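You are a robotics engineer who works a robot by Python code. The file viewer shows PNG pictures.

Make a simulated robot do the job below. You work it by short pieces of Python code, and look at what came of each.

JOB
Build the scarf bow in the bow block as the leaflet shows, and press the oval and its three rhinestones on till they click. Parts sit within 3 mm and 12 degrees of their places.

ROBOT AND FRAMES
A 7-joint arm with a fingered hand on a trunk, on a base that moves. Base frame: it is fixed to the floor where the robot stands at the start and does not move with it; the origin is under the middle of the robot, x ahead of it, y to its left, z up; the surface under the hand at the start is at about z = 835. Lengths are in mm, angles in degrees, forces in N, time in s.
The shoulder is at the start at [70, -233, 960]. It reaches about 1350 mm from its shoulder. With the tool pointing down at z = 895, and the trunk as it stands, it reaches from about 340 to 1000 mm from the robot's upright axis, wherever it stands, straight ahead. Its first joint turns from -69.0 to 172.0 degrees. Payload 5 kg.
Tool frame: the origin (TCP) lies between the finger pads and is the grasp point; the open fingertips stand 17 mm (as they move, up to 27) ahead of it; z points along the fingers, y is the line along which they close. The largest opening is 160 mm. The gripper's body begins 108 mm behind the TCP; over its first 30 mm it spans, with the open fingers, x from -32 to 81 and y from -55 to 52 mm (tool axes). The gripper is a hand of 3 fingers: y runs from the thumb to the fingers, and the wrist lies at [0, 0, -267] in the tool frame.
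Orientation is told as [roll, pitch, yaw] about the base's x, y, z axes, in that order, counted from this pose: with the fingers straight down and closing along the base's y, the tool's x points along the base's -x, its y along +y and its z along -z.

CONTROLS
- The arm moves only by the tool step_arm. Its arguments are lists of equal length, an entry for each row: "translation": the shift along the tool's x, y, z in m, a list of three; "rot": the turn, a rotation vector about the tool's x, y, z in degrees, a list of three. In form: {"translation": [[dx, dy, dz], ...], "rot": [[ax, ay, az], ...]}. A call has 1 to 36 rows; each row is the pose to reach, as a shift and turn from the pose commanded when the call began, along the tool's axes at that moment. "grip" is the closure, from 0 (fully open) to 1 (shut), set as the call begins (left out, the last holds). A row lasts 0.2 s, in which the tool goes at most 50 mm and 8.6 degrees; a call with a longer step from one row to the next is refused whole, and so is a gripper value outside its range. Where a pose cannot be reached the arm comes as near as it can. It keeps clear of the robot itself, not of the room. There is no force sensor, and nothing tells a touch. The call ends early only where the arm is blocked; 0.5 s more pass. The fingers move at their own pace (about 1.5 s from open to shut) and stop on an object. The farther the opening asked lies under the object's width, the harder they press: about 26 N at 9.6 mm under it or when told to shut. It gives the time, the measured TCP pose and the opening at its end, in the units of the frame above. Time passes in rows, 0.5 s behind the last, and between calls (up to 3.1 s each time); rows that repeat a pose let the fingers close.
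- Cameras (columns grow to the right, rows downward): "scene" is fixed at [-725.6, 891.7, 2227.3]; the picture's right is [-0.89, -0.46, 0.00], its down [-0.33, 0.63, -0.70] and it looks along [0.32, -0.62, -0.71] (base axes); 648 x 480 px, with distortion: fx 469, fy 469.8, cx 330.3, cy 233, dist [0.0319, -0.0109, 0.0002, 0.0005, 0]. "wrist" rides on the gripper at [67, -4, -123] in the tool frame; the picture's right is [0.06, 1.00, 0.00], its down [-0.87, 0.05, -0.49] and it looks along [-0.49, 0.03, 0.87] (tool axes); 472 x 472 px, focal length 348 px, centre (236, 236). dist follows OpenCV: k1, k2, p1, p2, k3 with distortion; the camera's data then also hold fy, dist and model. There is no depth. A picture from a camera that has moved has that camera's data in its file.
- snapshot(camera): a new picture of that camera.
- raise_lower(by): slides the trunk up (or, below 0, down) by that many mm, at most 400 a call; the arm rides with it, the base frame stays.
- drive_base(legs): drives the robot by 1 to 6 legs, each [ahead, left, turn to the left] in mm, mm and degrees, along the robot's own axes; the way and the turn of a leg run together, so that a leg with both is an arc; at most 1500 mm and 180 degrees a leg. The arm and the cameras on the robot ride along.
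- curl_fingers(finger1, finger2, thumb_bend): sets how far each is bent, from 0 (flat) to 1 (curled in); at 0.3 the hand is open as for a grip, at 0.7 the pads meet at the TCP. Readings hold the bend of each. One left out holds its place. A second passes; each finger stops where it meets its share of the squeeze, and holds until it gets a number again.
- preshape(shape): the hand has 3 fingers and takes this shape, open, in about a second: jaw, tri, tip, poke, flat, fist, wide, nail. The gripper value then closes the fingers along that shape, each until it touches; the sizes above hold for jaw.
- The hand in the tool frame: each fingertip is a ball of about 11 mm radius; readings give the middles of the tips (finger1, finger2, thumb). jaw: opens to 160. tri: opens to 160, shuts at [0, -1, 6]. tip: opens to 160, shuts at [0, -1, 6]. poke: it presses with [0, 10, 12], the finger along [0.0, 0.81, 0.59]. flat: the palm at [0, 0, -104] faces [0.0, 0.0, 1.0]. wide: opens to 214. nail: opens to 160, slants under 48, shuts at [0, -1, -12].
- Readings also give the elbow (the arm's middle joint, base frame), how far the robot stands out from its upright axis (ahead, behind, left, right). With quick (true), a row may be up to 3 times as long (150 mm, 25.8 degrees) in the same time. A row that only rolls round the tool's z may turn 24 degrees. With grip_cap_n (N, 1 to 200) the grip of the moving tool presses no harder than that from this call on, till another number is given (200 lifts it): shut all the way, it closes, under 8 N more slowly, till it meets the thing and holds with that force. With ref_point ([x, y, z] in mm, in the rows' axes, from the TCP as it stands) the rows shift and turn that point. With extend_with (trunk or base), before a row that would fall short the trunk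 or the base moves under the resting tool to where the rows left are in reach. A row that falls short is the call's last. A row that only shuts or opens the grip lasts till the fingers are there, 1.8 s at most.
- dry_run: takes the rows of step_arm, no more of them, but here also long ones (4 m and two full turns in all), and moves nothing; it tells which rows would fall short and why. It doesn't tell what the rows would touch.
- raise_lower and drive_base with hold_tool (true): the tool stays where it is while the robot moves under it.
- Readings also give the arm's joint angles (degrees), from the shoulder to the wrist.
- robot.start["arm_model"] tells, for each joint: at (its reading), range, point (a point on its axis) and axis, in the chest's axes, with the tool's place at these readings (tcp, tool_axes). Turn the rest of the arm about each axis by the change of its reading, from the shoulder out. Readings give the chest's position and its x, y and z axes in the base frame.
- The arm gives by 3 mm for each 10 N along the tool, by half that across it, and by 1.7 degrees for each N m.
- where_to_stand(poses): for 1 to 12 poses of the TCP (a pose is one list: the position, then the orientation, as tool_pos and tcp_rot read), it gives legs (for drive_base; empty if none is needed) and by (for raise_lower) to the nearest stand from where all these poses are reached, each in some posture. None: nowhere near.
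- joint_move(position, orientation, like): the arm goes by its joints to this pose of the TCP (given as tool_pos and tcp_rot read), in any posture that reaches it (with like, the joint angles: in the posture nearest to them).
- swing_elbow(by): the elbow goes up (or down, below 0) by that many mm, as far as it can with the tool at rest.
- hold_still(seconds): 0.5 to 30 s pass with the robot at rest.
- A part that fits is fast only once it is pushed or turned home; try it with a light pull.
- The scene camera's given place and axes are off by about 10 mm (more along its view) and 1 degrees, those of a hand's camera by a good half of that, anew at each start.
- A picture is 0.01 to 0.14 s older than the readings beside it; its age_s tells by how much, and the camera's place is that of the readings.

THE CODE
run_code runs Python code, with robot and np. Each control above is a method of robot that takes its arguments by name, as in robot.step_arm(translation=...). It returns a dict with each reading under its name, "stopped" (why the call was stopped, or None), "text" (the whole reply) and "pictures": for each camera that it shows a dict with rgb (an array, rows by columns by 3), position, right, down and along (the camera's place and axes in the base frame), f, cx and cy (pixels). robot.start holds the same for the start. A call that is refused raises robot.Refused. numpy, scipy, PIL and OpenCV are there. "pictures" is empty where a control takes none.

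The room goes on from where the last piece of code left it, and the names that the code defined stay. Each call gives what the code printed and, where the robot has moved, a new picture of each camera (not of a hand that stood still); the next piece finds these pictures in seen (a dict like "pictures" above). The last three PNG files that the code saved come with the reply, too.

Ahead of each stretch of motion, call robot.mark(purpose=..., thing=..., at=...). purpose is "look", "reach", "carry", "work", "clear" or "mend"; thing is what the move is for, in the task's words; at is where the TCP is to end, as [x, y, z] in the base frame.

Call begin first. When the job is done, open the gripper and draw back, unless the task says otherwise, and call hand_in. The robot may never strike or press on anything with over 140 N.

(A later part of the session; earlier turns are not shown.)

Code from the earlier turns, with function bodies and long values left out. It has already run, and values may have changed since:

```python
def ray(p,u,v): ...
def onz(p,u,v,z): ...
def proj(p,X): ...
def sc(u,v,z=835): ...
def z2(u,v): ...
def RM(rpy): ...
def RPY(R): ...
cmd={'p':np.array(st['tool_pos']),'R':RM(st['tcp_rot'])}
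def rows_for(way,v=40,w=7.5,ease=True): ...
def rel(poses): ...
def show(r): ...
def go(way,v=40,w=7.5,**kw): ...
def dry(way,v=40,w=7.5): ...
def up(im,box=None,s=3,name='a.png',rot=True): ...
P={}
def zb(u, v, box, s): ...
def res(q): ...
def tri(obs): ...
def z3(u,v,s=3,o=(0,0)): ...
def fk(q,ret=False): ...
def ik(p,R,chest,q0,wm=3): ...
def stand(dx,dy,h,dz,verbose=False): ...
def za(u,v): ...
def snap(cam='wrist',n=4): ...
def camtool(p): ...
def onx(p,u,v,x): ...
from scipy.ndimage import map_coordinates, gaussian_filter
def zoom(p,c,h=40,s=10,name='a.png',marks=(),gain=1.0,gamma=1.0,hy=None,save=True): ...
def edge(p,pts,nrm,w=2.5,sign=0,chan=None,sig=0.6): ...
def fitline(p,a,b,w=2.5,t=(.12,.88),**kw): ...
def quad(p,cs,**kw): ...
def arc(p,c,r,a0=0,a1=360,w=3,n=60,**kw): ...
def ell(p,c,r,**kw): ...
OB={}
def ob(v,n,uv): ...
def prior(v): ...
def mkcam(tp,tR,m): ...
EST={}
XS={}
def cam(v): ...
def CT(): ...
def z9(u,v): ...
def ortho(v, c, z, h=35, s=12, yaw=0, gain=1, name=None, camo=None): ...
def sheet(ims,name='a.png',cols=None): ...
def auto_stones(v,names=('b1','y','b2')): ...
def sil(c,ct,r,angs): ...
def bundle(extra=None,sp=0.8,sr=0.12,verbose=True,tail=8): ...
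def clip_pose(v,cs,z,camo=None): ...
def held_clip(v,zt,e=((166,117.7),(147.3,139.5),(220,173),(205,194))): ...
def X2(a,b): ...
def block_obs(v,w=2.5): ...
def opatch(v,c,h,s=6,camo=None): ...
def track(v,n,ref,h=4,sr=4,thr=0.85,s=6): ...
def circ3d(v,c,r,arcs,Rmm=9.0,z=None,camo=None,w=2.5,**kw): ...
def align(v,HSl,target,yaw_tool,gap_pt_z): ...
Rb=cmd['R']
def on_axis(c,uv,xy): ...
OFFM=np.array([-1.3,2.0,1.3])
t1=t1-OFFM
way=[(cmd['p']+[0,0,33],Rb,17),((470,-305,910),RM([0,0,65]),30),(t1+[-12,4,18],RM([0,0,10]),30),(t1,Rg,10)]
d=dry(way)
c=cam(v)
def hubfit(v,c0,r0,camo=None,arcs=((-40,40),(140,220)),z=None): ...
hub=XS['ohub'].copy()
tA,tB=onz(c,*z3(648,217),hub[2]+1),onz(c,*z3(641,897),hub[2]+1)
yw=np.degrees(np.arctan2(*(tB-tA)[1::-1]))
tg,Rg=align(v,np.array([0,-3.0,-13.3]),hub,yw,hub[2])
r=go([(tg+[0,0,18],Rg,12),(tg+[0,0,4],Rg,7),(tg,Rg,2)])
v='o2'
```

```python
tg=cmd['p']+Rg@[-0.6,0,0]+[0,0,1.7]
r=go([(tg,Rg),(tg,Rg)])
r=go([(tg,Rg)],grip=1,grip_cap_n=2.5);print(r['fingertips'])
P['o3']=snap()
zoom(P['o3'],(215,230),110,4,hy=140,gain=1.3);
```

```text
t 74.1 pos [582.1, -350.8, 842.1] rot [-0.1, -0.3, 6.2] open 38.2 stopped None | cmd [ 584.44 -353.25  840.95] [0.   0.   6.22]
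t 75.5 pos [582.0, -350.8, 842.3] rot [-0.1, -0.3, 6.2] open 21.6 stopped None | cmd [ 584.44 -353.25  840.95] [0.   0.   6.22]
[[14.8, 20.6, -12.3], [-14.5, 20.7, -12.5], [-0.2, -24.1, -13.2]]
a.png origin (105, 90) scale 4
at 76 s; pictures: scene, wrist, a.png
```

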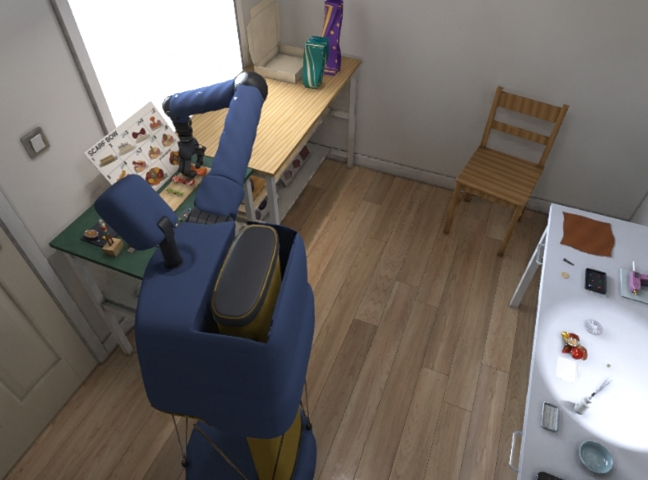

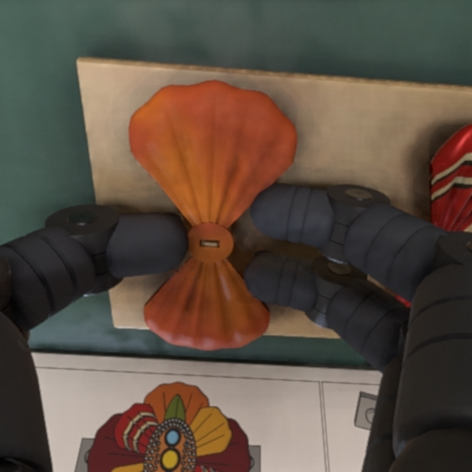

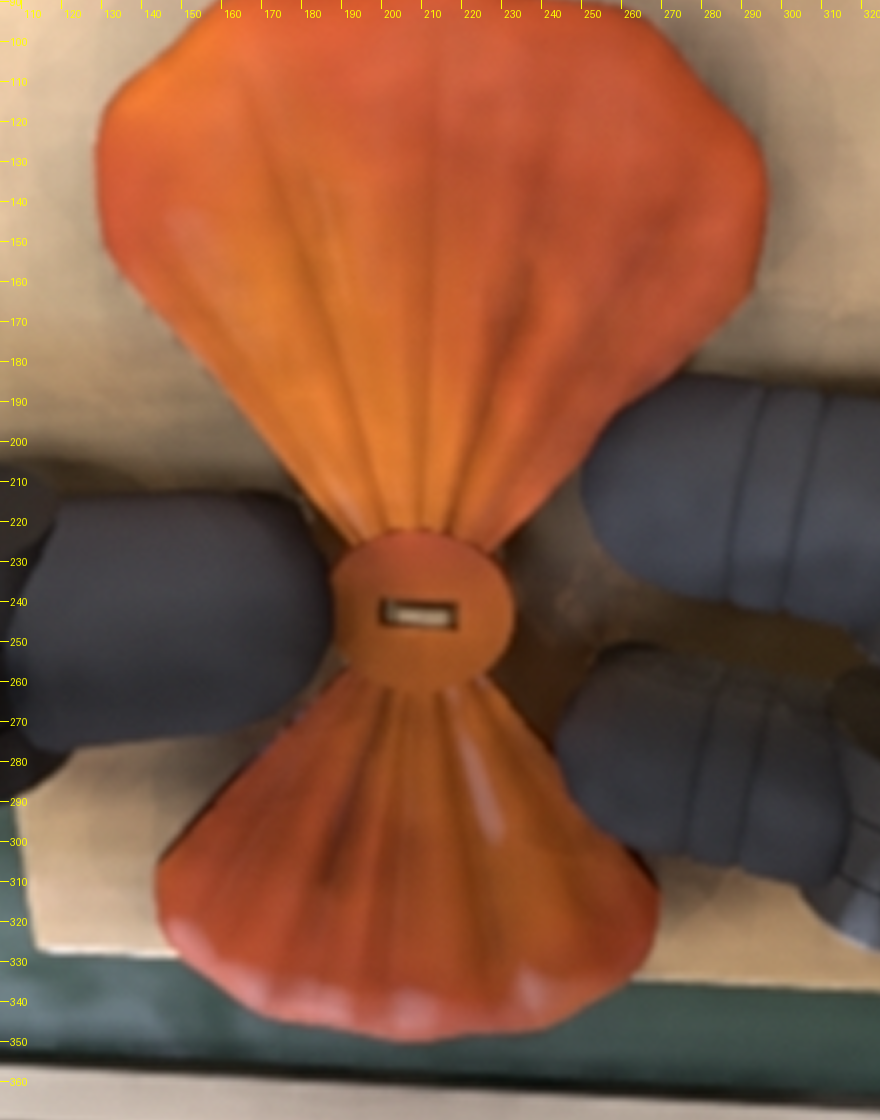

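```python
robot.mark(purpose="carry",thing="orange bow",at=(tg+[0,0,10]).tolist())
r=go([(tg+[0,0,4],Rg,2),(tg+[0,0,10],Rg,6)]);print(r['fingertips'])
P['o4']=snap();sheet([zoom(P[v],(215,220),100,3,hy=150,gain=1.4,save=False) for v in('o3','o4')])
zoom(P['o4'],(210,243),30,14,'b.png',gain=1.8);
```

```text
t 76.6 pos [583.2, -351.9, 852.9] rot [-0.2, -0.3, 6.2] open 20.6 stopped None | cmd [ 584.44 -353.25  850.95] [0.   0.   6.22]
[[15.1, 19.6, -11.7], [-15.0, 20.1, -12.1], [-0.6, -23.9, -12.7]]
b.png origin (180, 213) scale 14
at 77 s; pictures: scene, wrist, a.png, b.png
```

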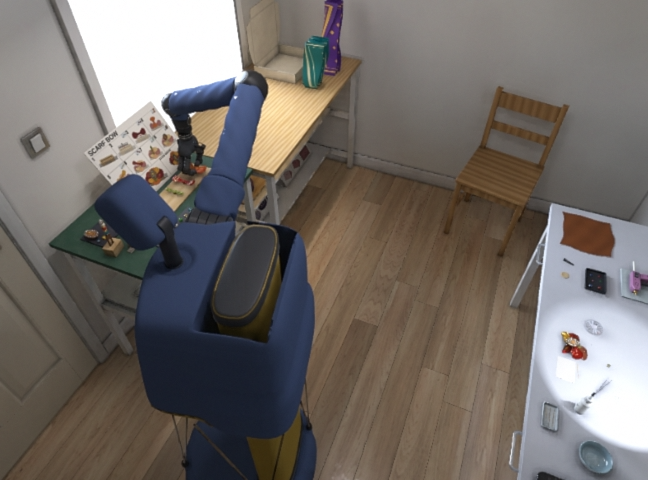

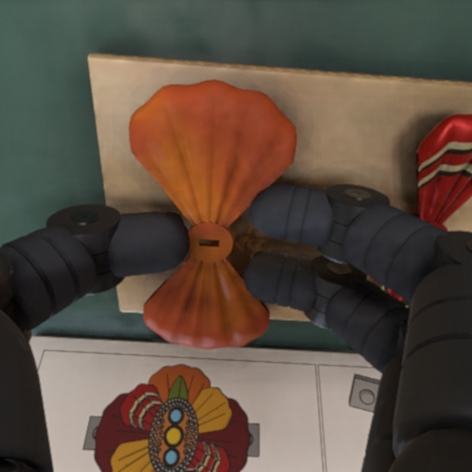

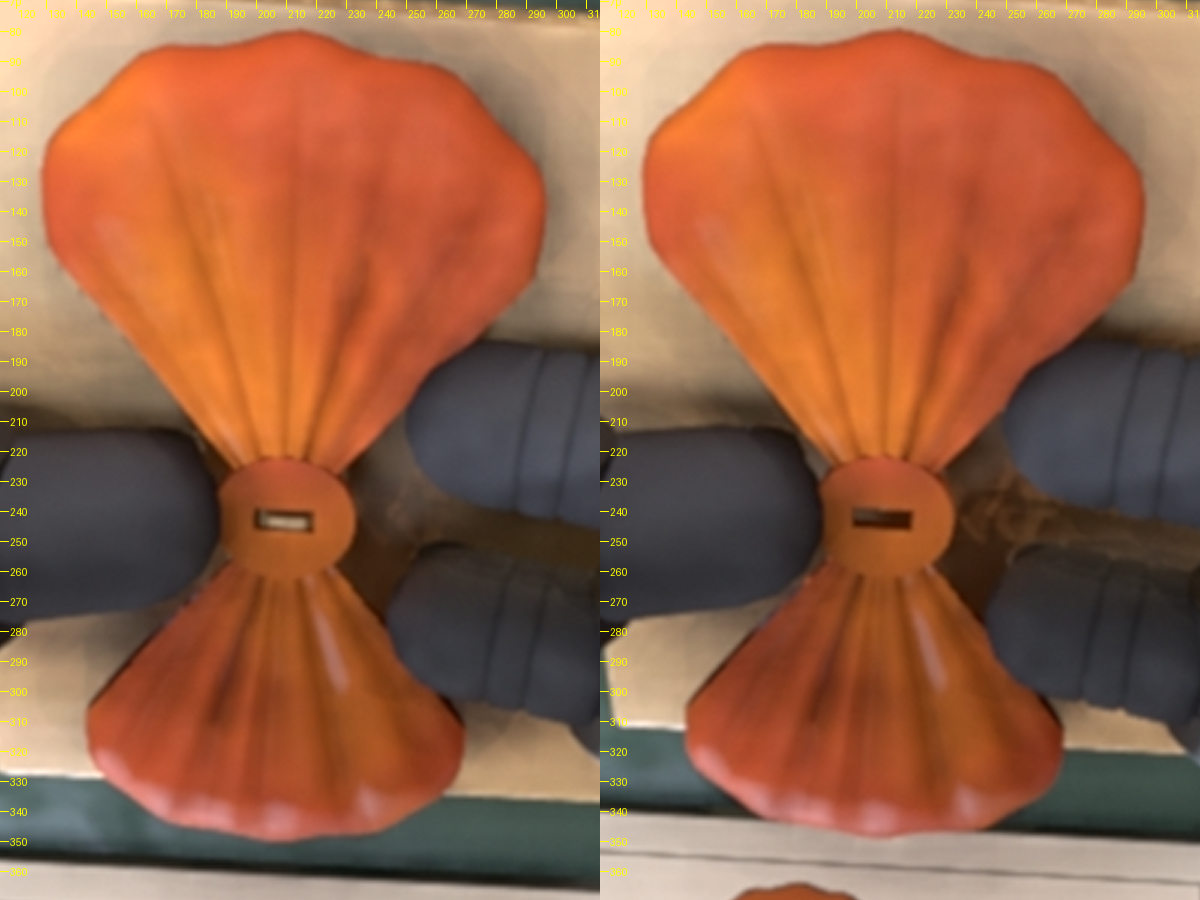

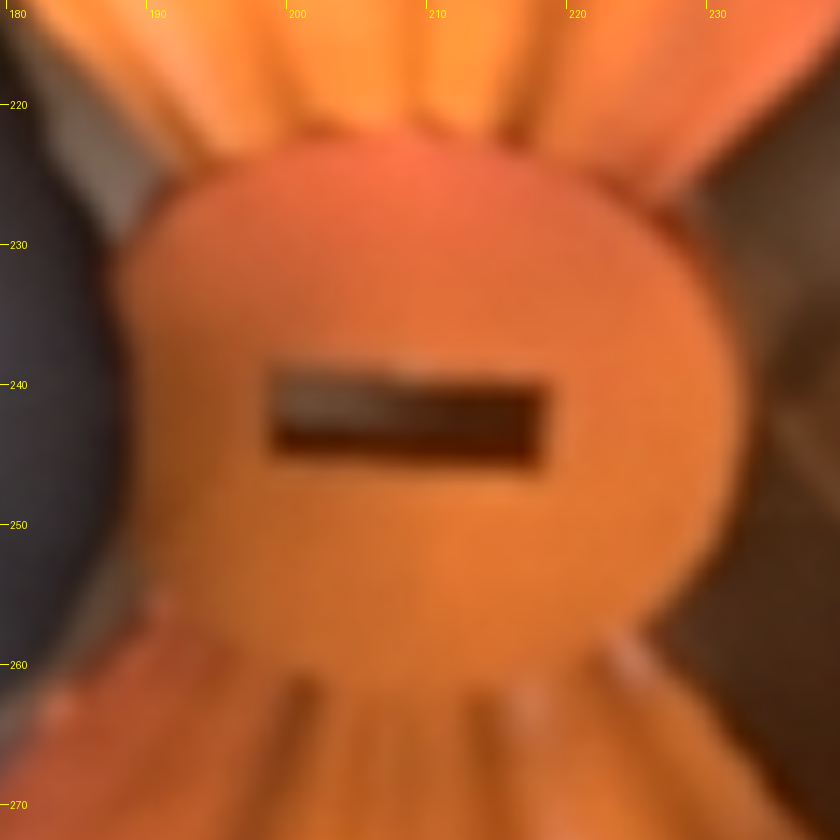

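```python
C=CT()
def slot_ray(uv,ztop):
    top=onz(C,*uv,ztop);M=top+[0,0,1.0];d=M-C['position'];return top,M,d/d[2]
HS,M,dr=slot_ray((208.6,242.4),-11.9)
tA,tB=onz(C,212.5,79.5,-13),onz(C,206,348.5,-13);a_t=np.degrees(np.arctan2(*(tA-tB)[1::-1]));print(HS,a_t,(tA+tB)/2)
POST=np.array([433.6,-286.3,887.5]);OFFB=np.array([-1.8,2.5,1.8])
Rb=RM([0,0,4.6+a_t+0.15]);tb=POST-Rb@(M+dr*6.5)-OFFB;print(tb)
way=[(tg+[-6,3,40],Rg,18),(tb+[40,-18,28],Rb,38),(tb+[5,-2,14],Rb,22),(tb,Rb,7)]
d=dry(way)
if 'every row' in d['text']:
    robot.mark(purpose="carry",thing="orange bow",at=tb.tolist())
    r=go(way);print(r['fingertips'])
    P['o5']=snap();up(P['o5']['rgb'],None,3,rot=False);zoom(P['o5'],(210,243),30,14,'b.png',gain=1.8);
```

```text
[ -0.18  -4.53 -11.9 ] -0.10739401995455293 [  0.48  -4.5  -13.  ]
[ 431.   -284.31  881.3 ]
every row is in reach
fingertips at the last pose, as now bent (base frame): [[413.0, -264.0, 895.0], [443.0, -261.0, 895.0], [431.0, -306.0, 896.0]]
t 79.4 pos [429.9, -283.1, 882.4] rot [-0.1, -0.1, 4.3] open 20.6 stopped None | cmd [ 431.   -284.31  881.3 ] [0.   0.   4.64]
[[15.1, 19.6, -11.7], [-15.0, 20.1, -12.1], [-0.6, -23.9, -12.7]]
b.png origin (180, 213) scale 14
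at 79 s; pictures: scene, wrist, a.png, b.png
```

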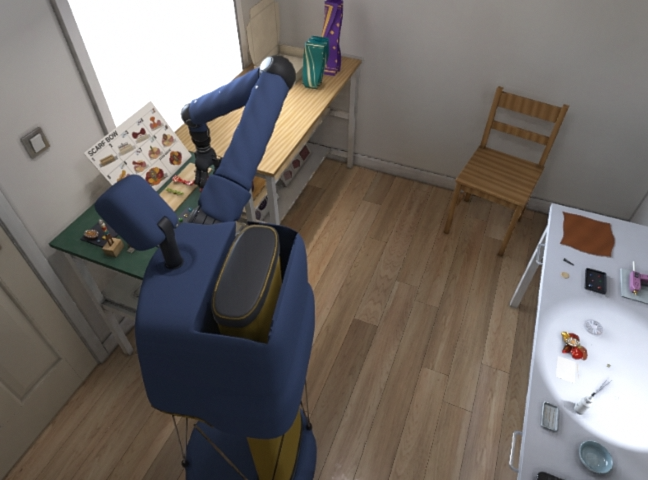

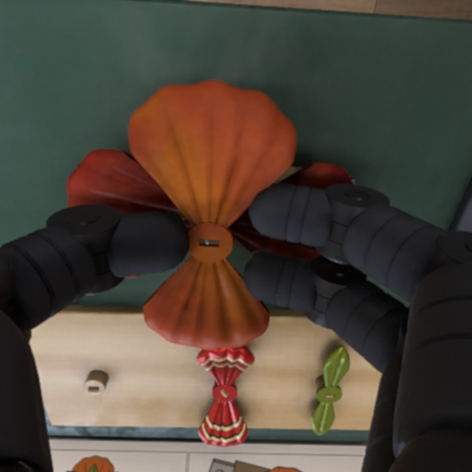

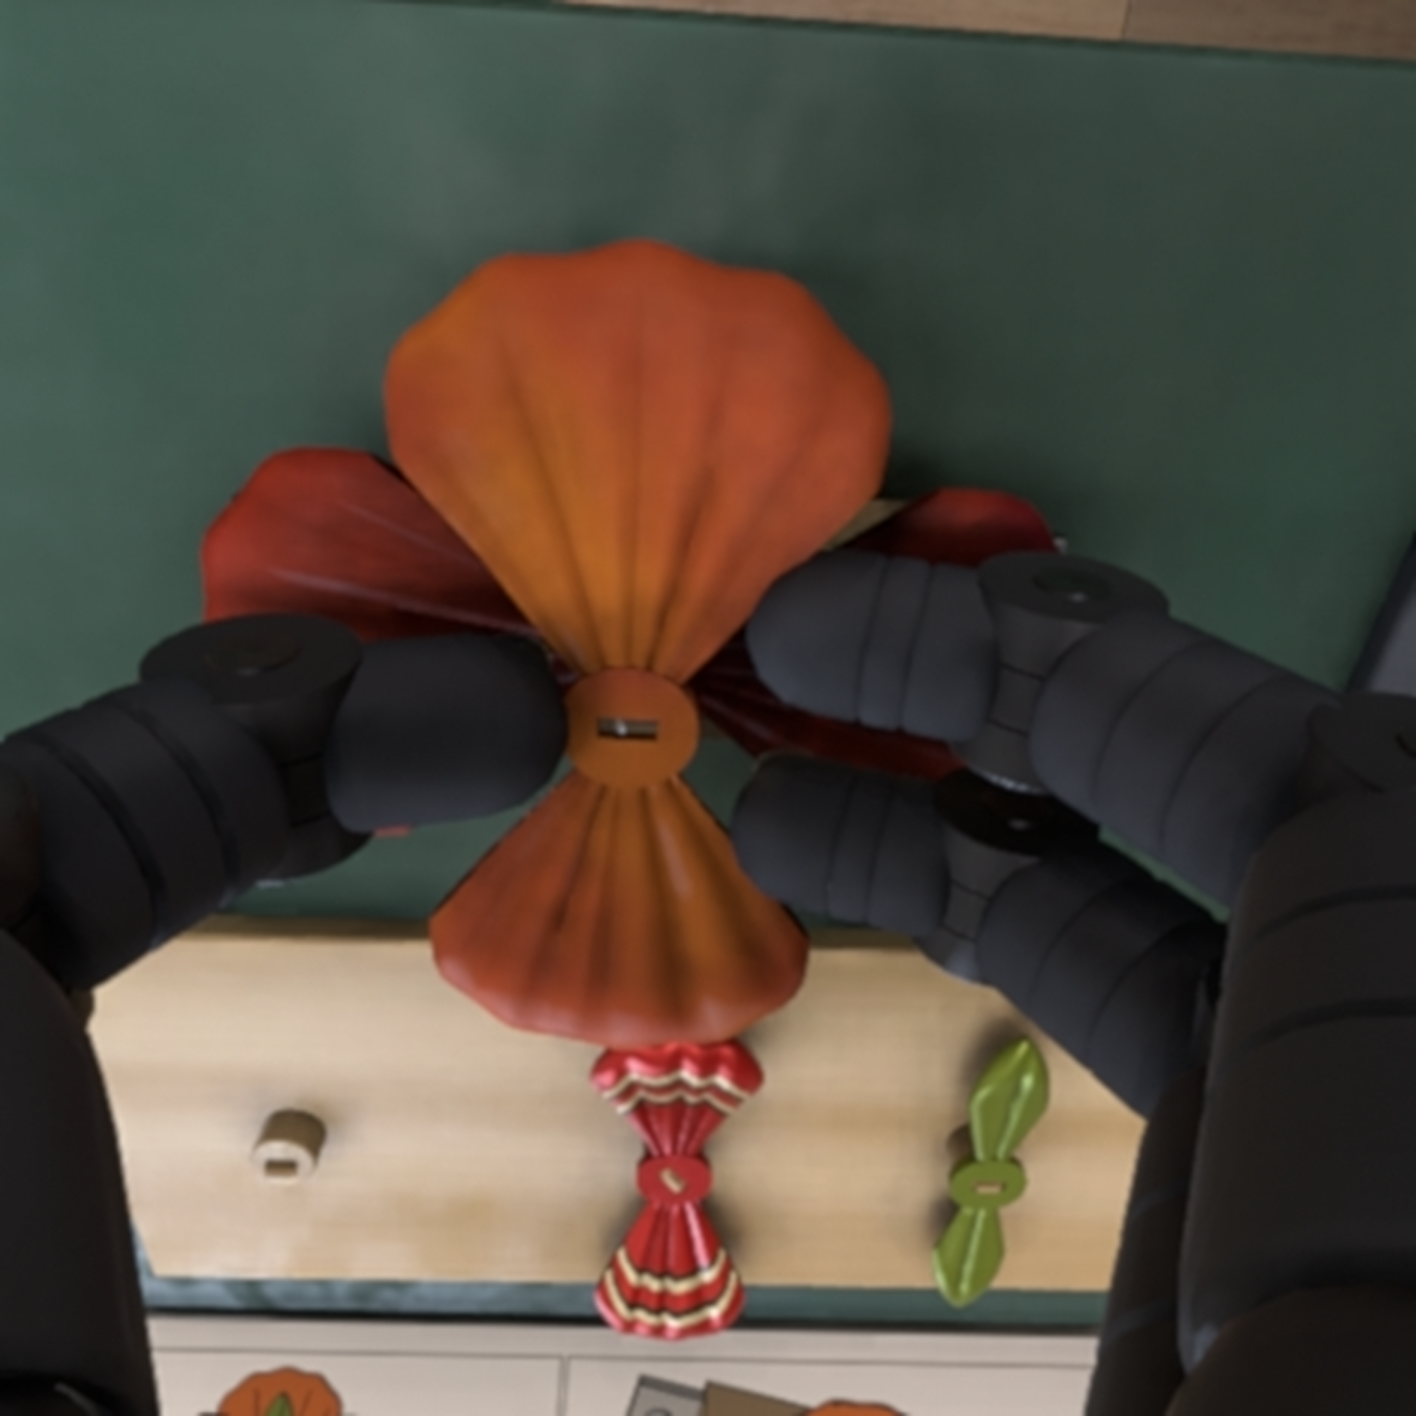

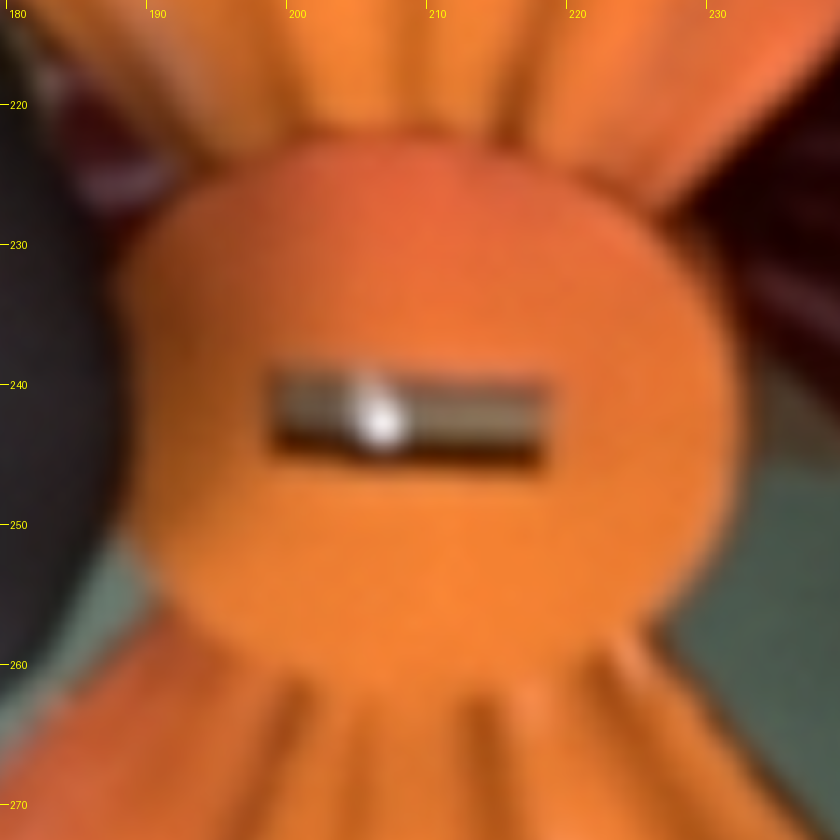

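```python
v='o5'
for n in('ghub','phub'): track(v,n,'b5',h=8,sr=3,thr=.7)
ob(v,'grid1',z3(565,1357))
bundle(tail=1)
tp,tR=EST[v];c=cam(v);print('post in tool',tR.T@(POST-tp),proj(c,POST),'wanted',M+dr*6.5)
u=np.array([np.cos(np.radians(94.6)),np.sin(np.radians(94.6)),0])
sheet([zoom(P[v],(350,180),16,20,save=False,marks=[proj(c,XS['tab2'])],gain=1.5),zoom(P[v],(285,170),16,20,save=False,gain=1.5,marks=[proj(c,XS['blk0']+u*t+[0,0,-0.5]) for t in np.arange(70,100,2)]),zoom(P[v],(209,242),16,20,save=False,gain=2,marks=[proj(c,POST+u*t) for t in(-2.5,0,2.5)])],cols=2)
```

```text
ghub [-0.47 -1.65] 0.76
   phub [-0.86 -1.68] 0.87
mount [ 2.66  4.38 -5.1  -0.08  0.39  0.22 -0.01] +- [0.35 0.36 0.45 0.09 0.08 0.06 0.1 ] cost 104.5
tabc [816.94 262.99 833.14] max err 1.3 hi
grid1 [ 663.27 -284.9   847.97] max err 1.0 o5
o5 est-cmd [-2.15  2.04  1.85] [-0.09 -0.16 -0.36]
post in tool [-4.45 -4.38 -4.33] [209.79 241.97] wanted [-4.02 -4.83 -4.4 ]
at 79 s; pictures: a.png
```

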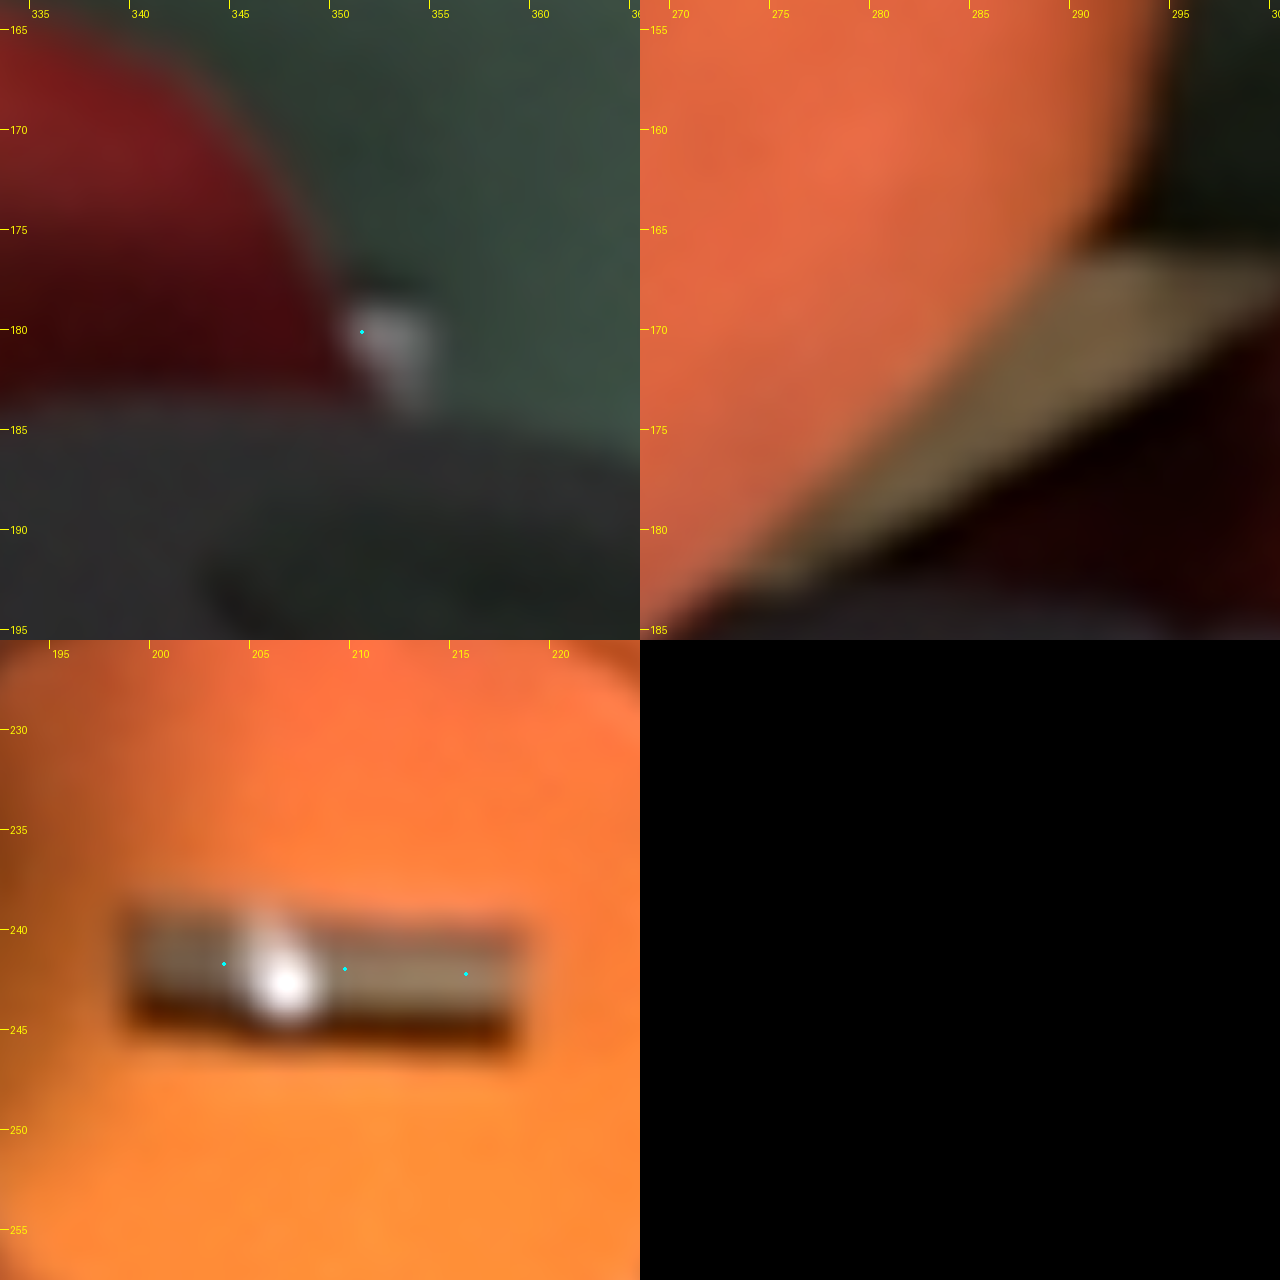

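```python
Rb=RM([0,0,4.9])
tb=cmd['p']+Rb@(np.array([-1.0,1.6,0])+dr*3.3)
robot.mark(purpose="carry",thing="orange bow",at=tb.tolist())
r=go([(tb,Rb,2)])
v='o6';P[v]=snap();sheet([zoom(P[v],(209,242),16,20,save=False,gain=g) for g in(2,1.1)])
```

```text
t 80.5 pos [431.8, -280.6, 879.3] rot [0.0, 0.1, 4.9] open 20.6 stopped None | cmd [ 433.82 -282.62  878.  ] [0.  0.  4.9]
at 80 s; pictures: scene, wrist, a.png
```

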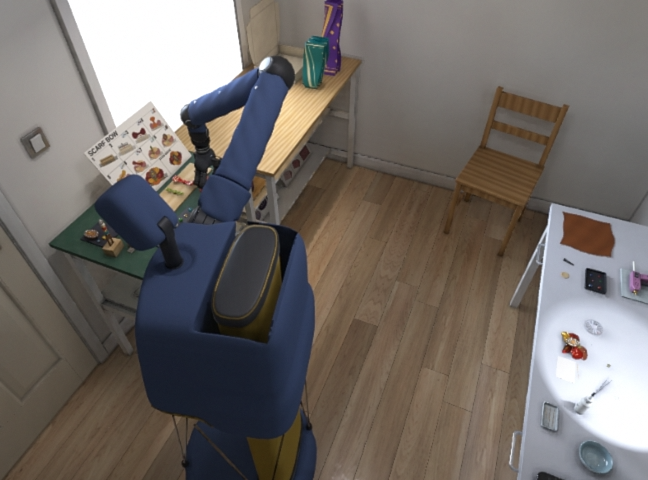

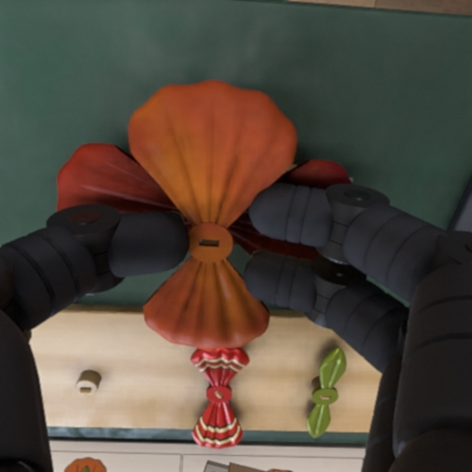

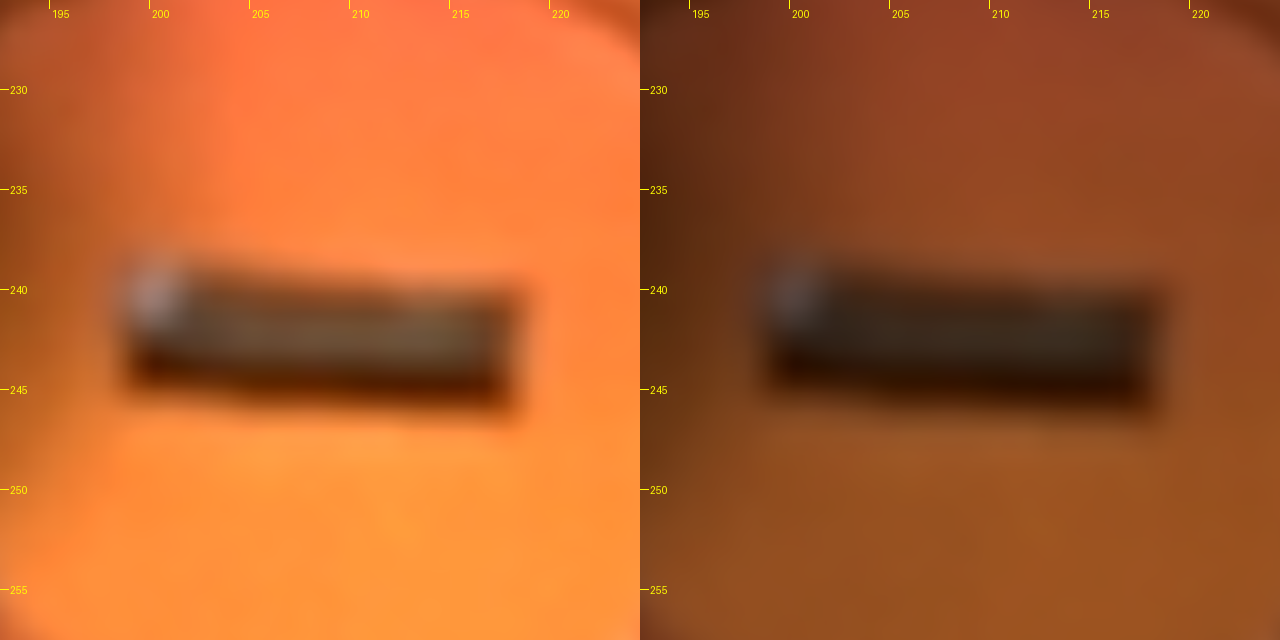

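```python
v='o6';P[v]=snap(n=16)
ob('o5','tab2',(355.0,179.0))
ob('o5','peg',z3(283,1163));XS['peg']=onz(cam('o5'),*OB['peg']['o5'],853)
ob('o5','rw',z3(300,452));XS['rw']=onz(cam('o5'),*OB['rw']['o5'],873)
ob('o5','rw2',z3(975,492));XS['rw2']=onz(cam('o5'),*OB['rw2']['o5'],873)
for n in('ghub','phub','peg'): track(v,n,'o5',h=8,sr=4,thr=.7)
track(v,'rw',"o5",h=9,sr=4);track(v,'rw2',"o5",h=7,sr=4)
track(v,'grid1','o5',h=8,sr=4)
bundle(tail=2)
for vv in('o5','o6'):
    tp,tR=EST[vv];print(vv,'post in tool',tR.T@(POST-tp),proj(cam(vv),POST))
def sharp(p,k=1.2,s=1.0):
    q=dict(p);f=p['rgb'].astype(float);q['rgb']=np.clip(f+k*(f-gaussian_filter(f,(s,s,0))),0,255);return q
sheet([zoom(sharp(P[vv]),(209,242),14,24,save=False,gain=2,hy=9) for vv in('o5','o6')]+[zoom(P[vv],(350,180),14,24,save=False,gain=2,hy=9,marks=[proj(cam(vv),XS['tab2'])]) for vv in('o5','o6')],cols=2)
```

```text
ghub [-0.17 -1.78] 0.97
   phub [-0.22 -1.47] 0.97
   peg [ 0.01 -1.03] 0.99
   rw [ 0.67 -1.42] 1.0
   rw2 [ 1.03 -1.78] 0.94
   grid1 [-0.51 -1.24] 0.97
mount [ 2.69  4.48 -5.11 -0.09  0.38  0.21 -0.02] +- [0.34 0.36 0.45 0.09 0.08 0.06 0.1 ] cost 117.9
tabc [816.93 263.08 833.17] max err 1.2 hi
grid1 [ 663.34 -284.65  847.86] max err 1.0 leaf
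o5 est-cmd [-1.    1.65  0.92] [-0.12 -0.21 -0.26]
o6 est-cmd [-2.1   2.44  2.34] [-0.02  0.01  0.08]
o5 post in tool [-3.33 -3.92 -5.26] [210.66 240.83]
o6 post in tool [-1.34 -6.26 -7.15] [204.69 238.68]
at 80 s; pictures: a.png
```

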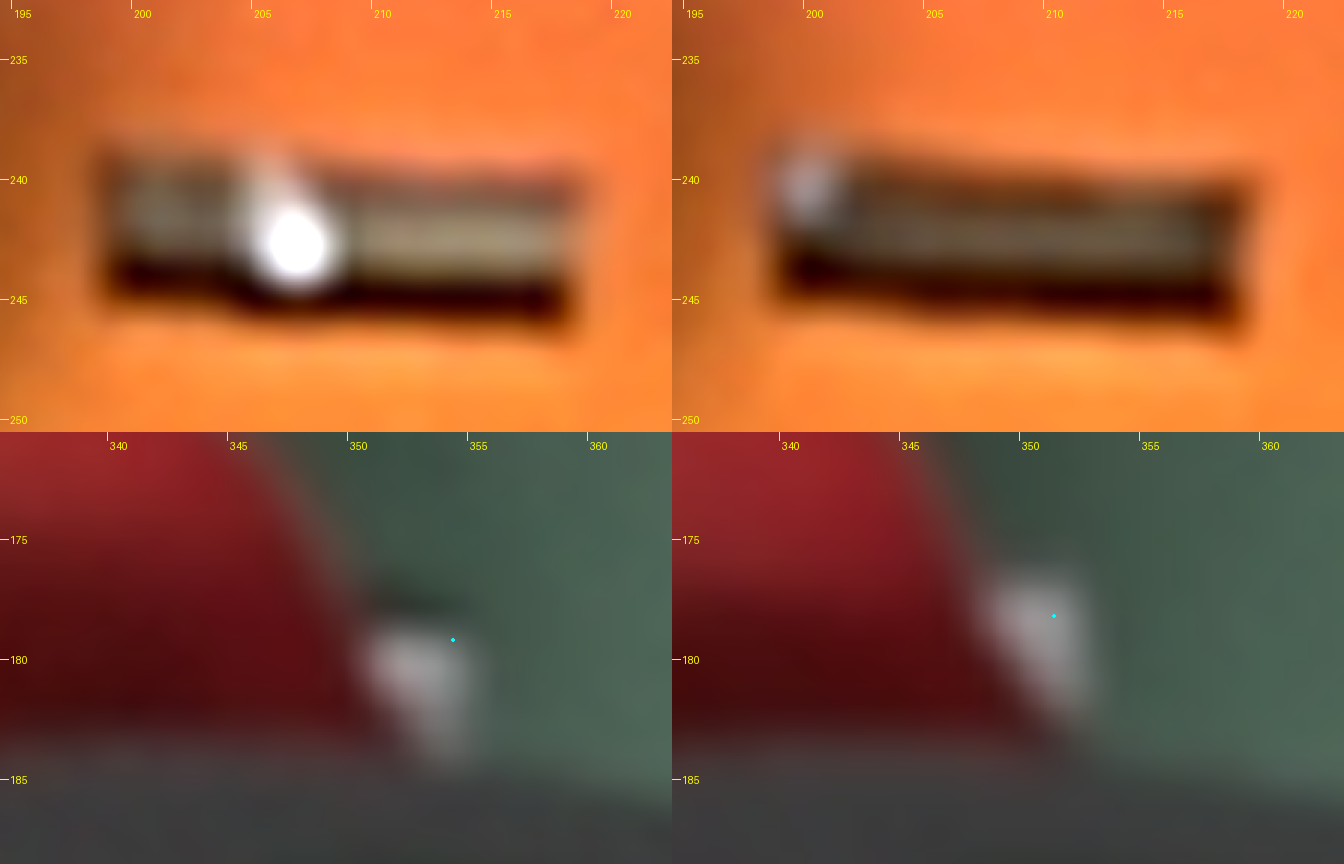

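```python
tb=cmd['p']+Rb@(np.array([0.5,-0.9,0]))
r=go([(tb+Rb@dr*1.0,Rb),(tb+Rb@dr*3.6,Rb,1.6),(tb+Rb@dr*3.6-[0,0,0.6],Rb)])
v='o7';P[v]=snap(n=8);sheet([zoom(sharp(P[v]),(209,242),16,20,save=False,gain=2),zoom(P[v],(209,215),100,3,save=False,gain=1.2,hy=140)]);print(r['fingertips'])
```

```text
t 81.5 pos [432.7, -281.3, 876.5] rot [0.0, 0.1, 4.9] open 20.6 stopped None | cmd [ 435.53 -283.54  873.8 ] [0.  0.  4.9]
[[15.1, 19.6, -11.7], [-15.0, 20.1, -12.1], [-0.6, -23.9, -12.7]]
at 82 s; pictures: scene, wrist, a.png
```

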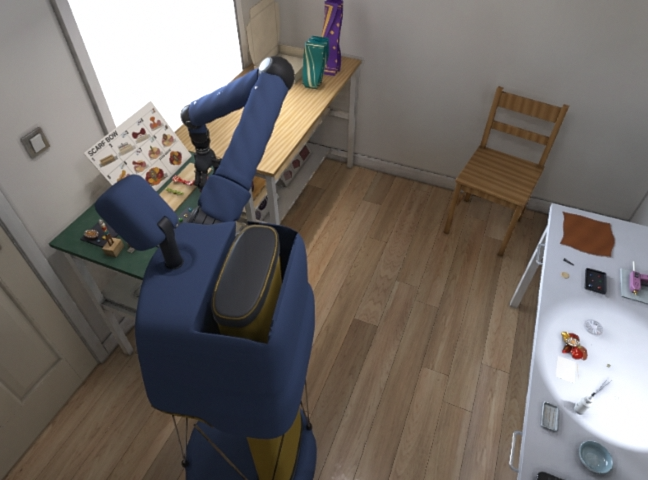

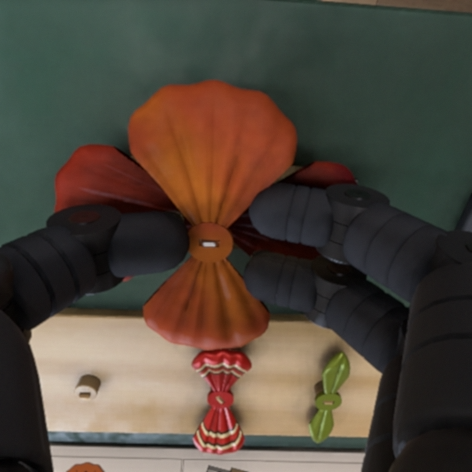

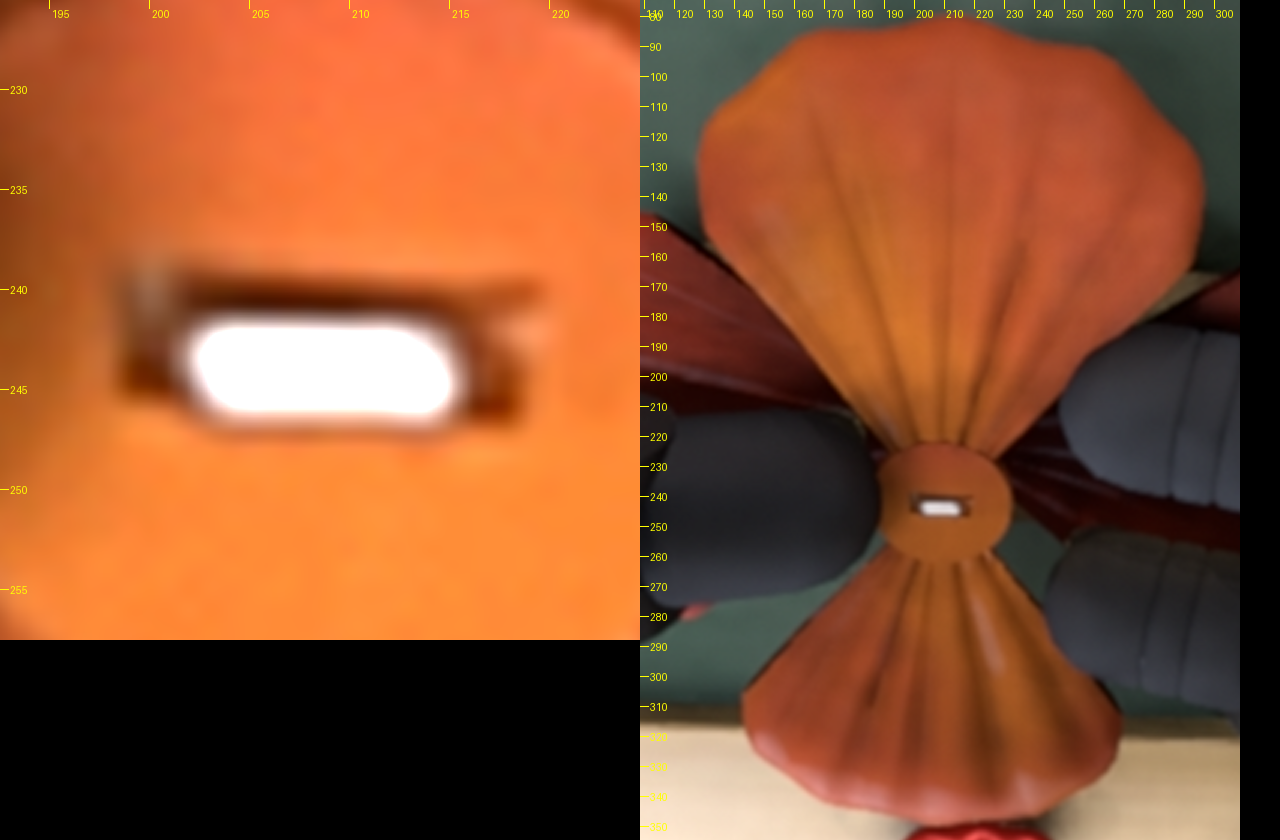

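```python
tb=cmd['p']+Rb@np.array([-0.3,0,4.3])
robot.mark(purpose="carry",thing="orange bow",at=tb.tolist())
r=go([(tb,Rb,1.5)]);print(r['chest axes'],r['fingertips'])
P['o8']=snap()
robot.mark(purpose="clear",thing="orange bow",at=(tb+[0,0,1]).tolist())
r=go([(tb+[0,0,1],Rb)]*5,grip=0.8)
P['o9']=snap();sheet([zoom(P[v],(209,215),160,2,save=False,gain=1.3,hy=150) for v in('o8','o9')]+[zoom(P[v],(209,242),32,10,save=False,gain=1.8) for v in('o8','o9')],cols=2)
```

```text
t 82.5 pos [434.4, -282.0, 872.4] rot [0.0, 0.0, 4.9] open 20.6 stopped None | cmd [ 435.83 -283.51  869.5 ] [0.  0.  4.9]
[[0.9492, 0.3148, -0.0007], [-0.3148, 0.9491, 0.0062], [0.0026, -0.0057, 1.0]] [[15.1, 19.6, -11.7], [-15.0, 20.1, -12.1], [-0.6, -23.9, -12.7]]
t 83.9 pos [435.4, -282.4, 872.4] rot [0.0, 0.0, 4.9] open 33.4 stopped None | cmd [ 435.83 -283.51  870.5 ] [0.  0.  4.9]
at 84 s; pictures: scene, wrist, a.png
```

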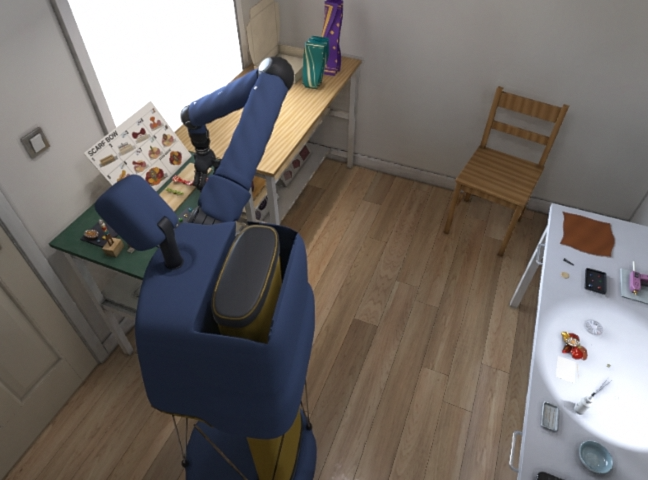

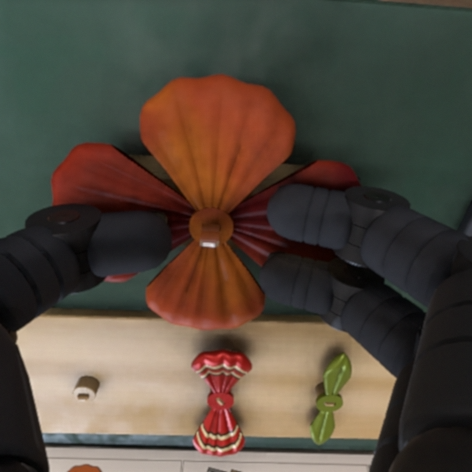

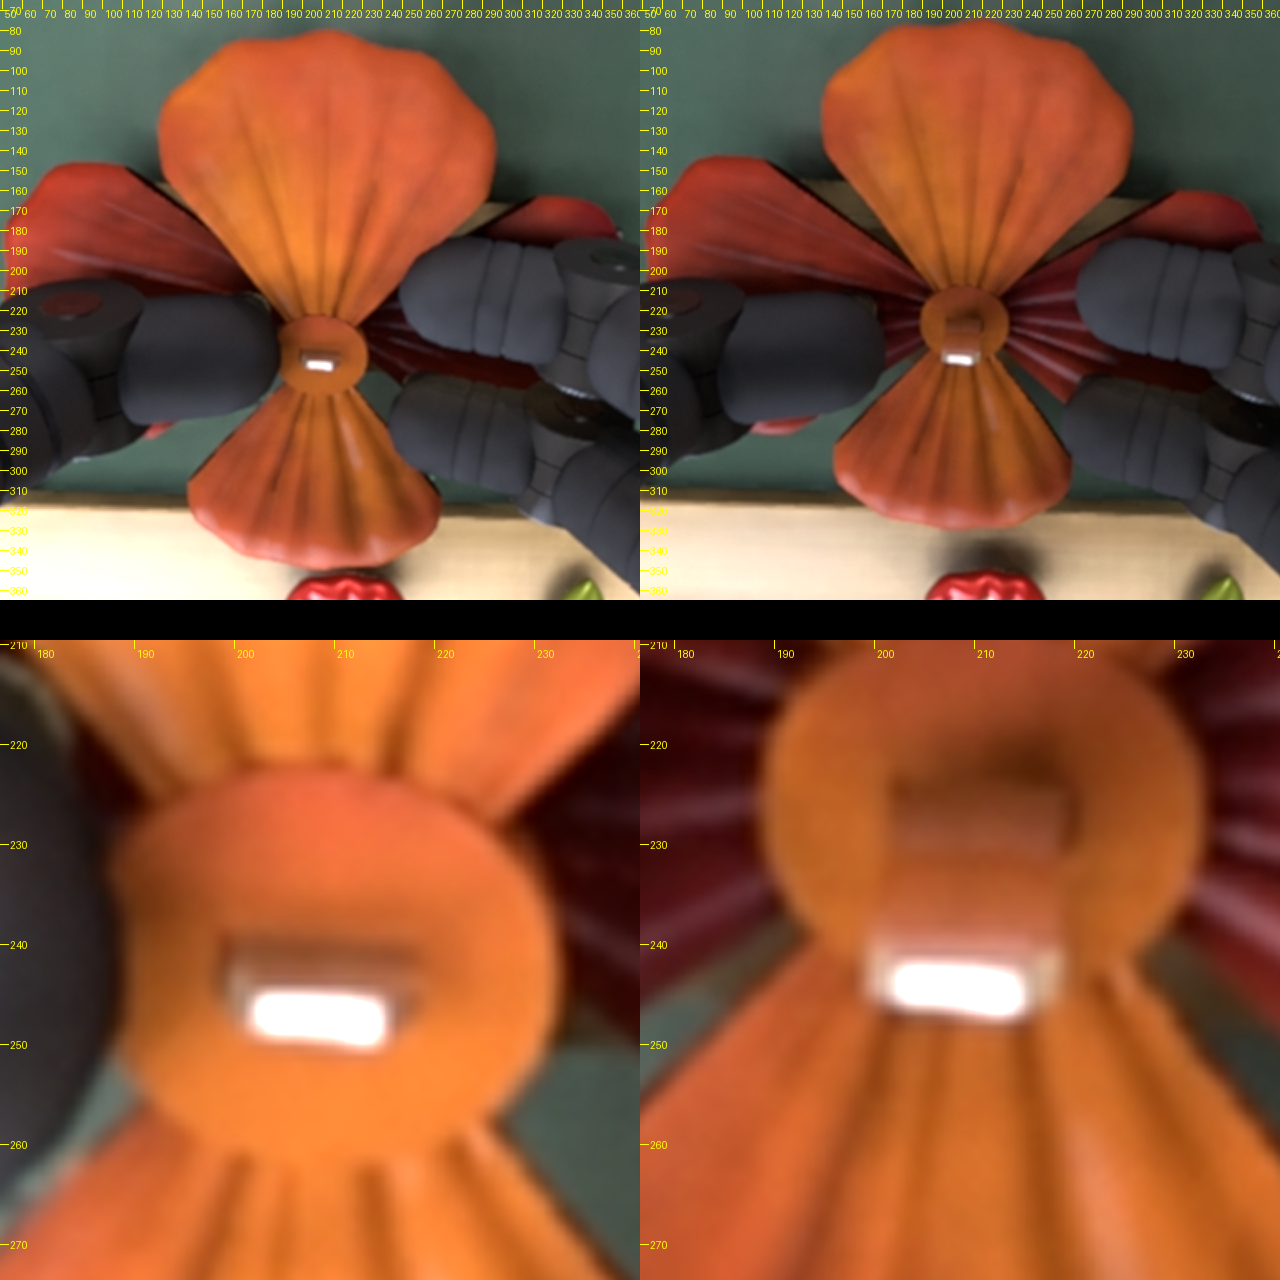

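```python
v='o9'
for n in('ghub','phub','peg'): track(v,n,'o6',h=8,sr=4,thr=.7)
robot.mark(purpose="clear",thing="orange bow",at=(cmd['p']+[0,0,28]).tolist())
Rg=RM([0,0,5.0]);t1=XS['yhub']-Rg@[0,-1,0];t1[2]=882;t1=t1-OFFM
way=[(cmd['p']+[0,0,28],Rb,14),(cmd['p']+[15,35,40],Rb,40),(t1+[-12,-30,22],Rg,48),(t1+[-2,-4,8],Rg,18),(t1,Rg,9)]
d=dry(way)
if 'every row' in d['text']:
    robot.mark(purpose="reach",thing="yellow bow",at=t1.tolist())
    r=go(way,grip=0.775);print(r['fingertips'])
    P['y1']=snap();up(P['y1']['rgb'],None,3,rot=False)
```

```text
ghub [-0.13 -2.42] 0.98
   phub [-0.38 -1.81] 0.98
   peg [-1.24 -1.03] 0.98
every row is in reach
fingertips at the last pose, as now bent (base frame): [[532.0, 3.0, 894.0], [562.0, 5.0, 894.0], [551.0, -53.0, 895.0]]
t 87.2 pos [548.6, -22.7, 881.5] rot [0.0, 0.1, 4.9] open 37.1 stopped None | cmd [549.99 -23.61 880.7 ] [0. 0. 5.]
[[15.5, 28.1, -10.9], [-15.0, 28.9, -12.4], [-0.8, -29.8, -13.3]]
at 87 s; pictures: scene, wrist, a.png
```

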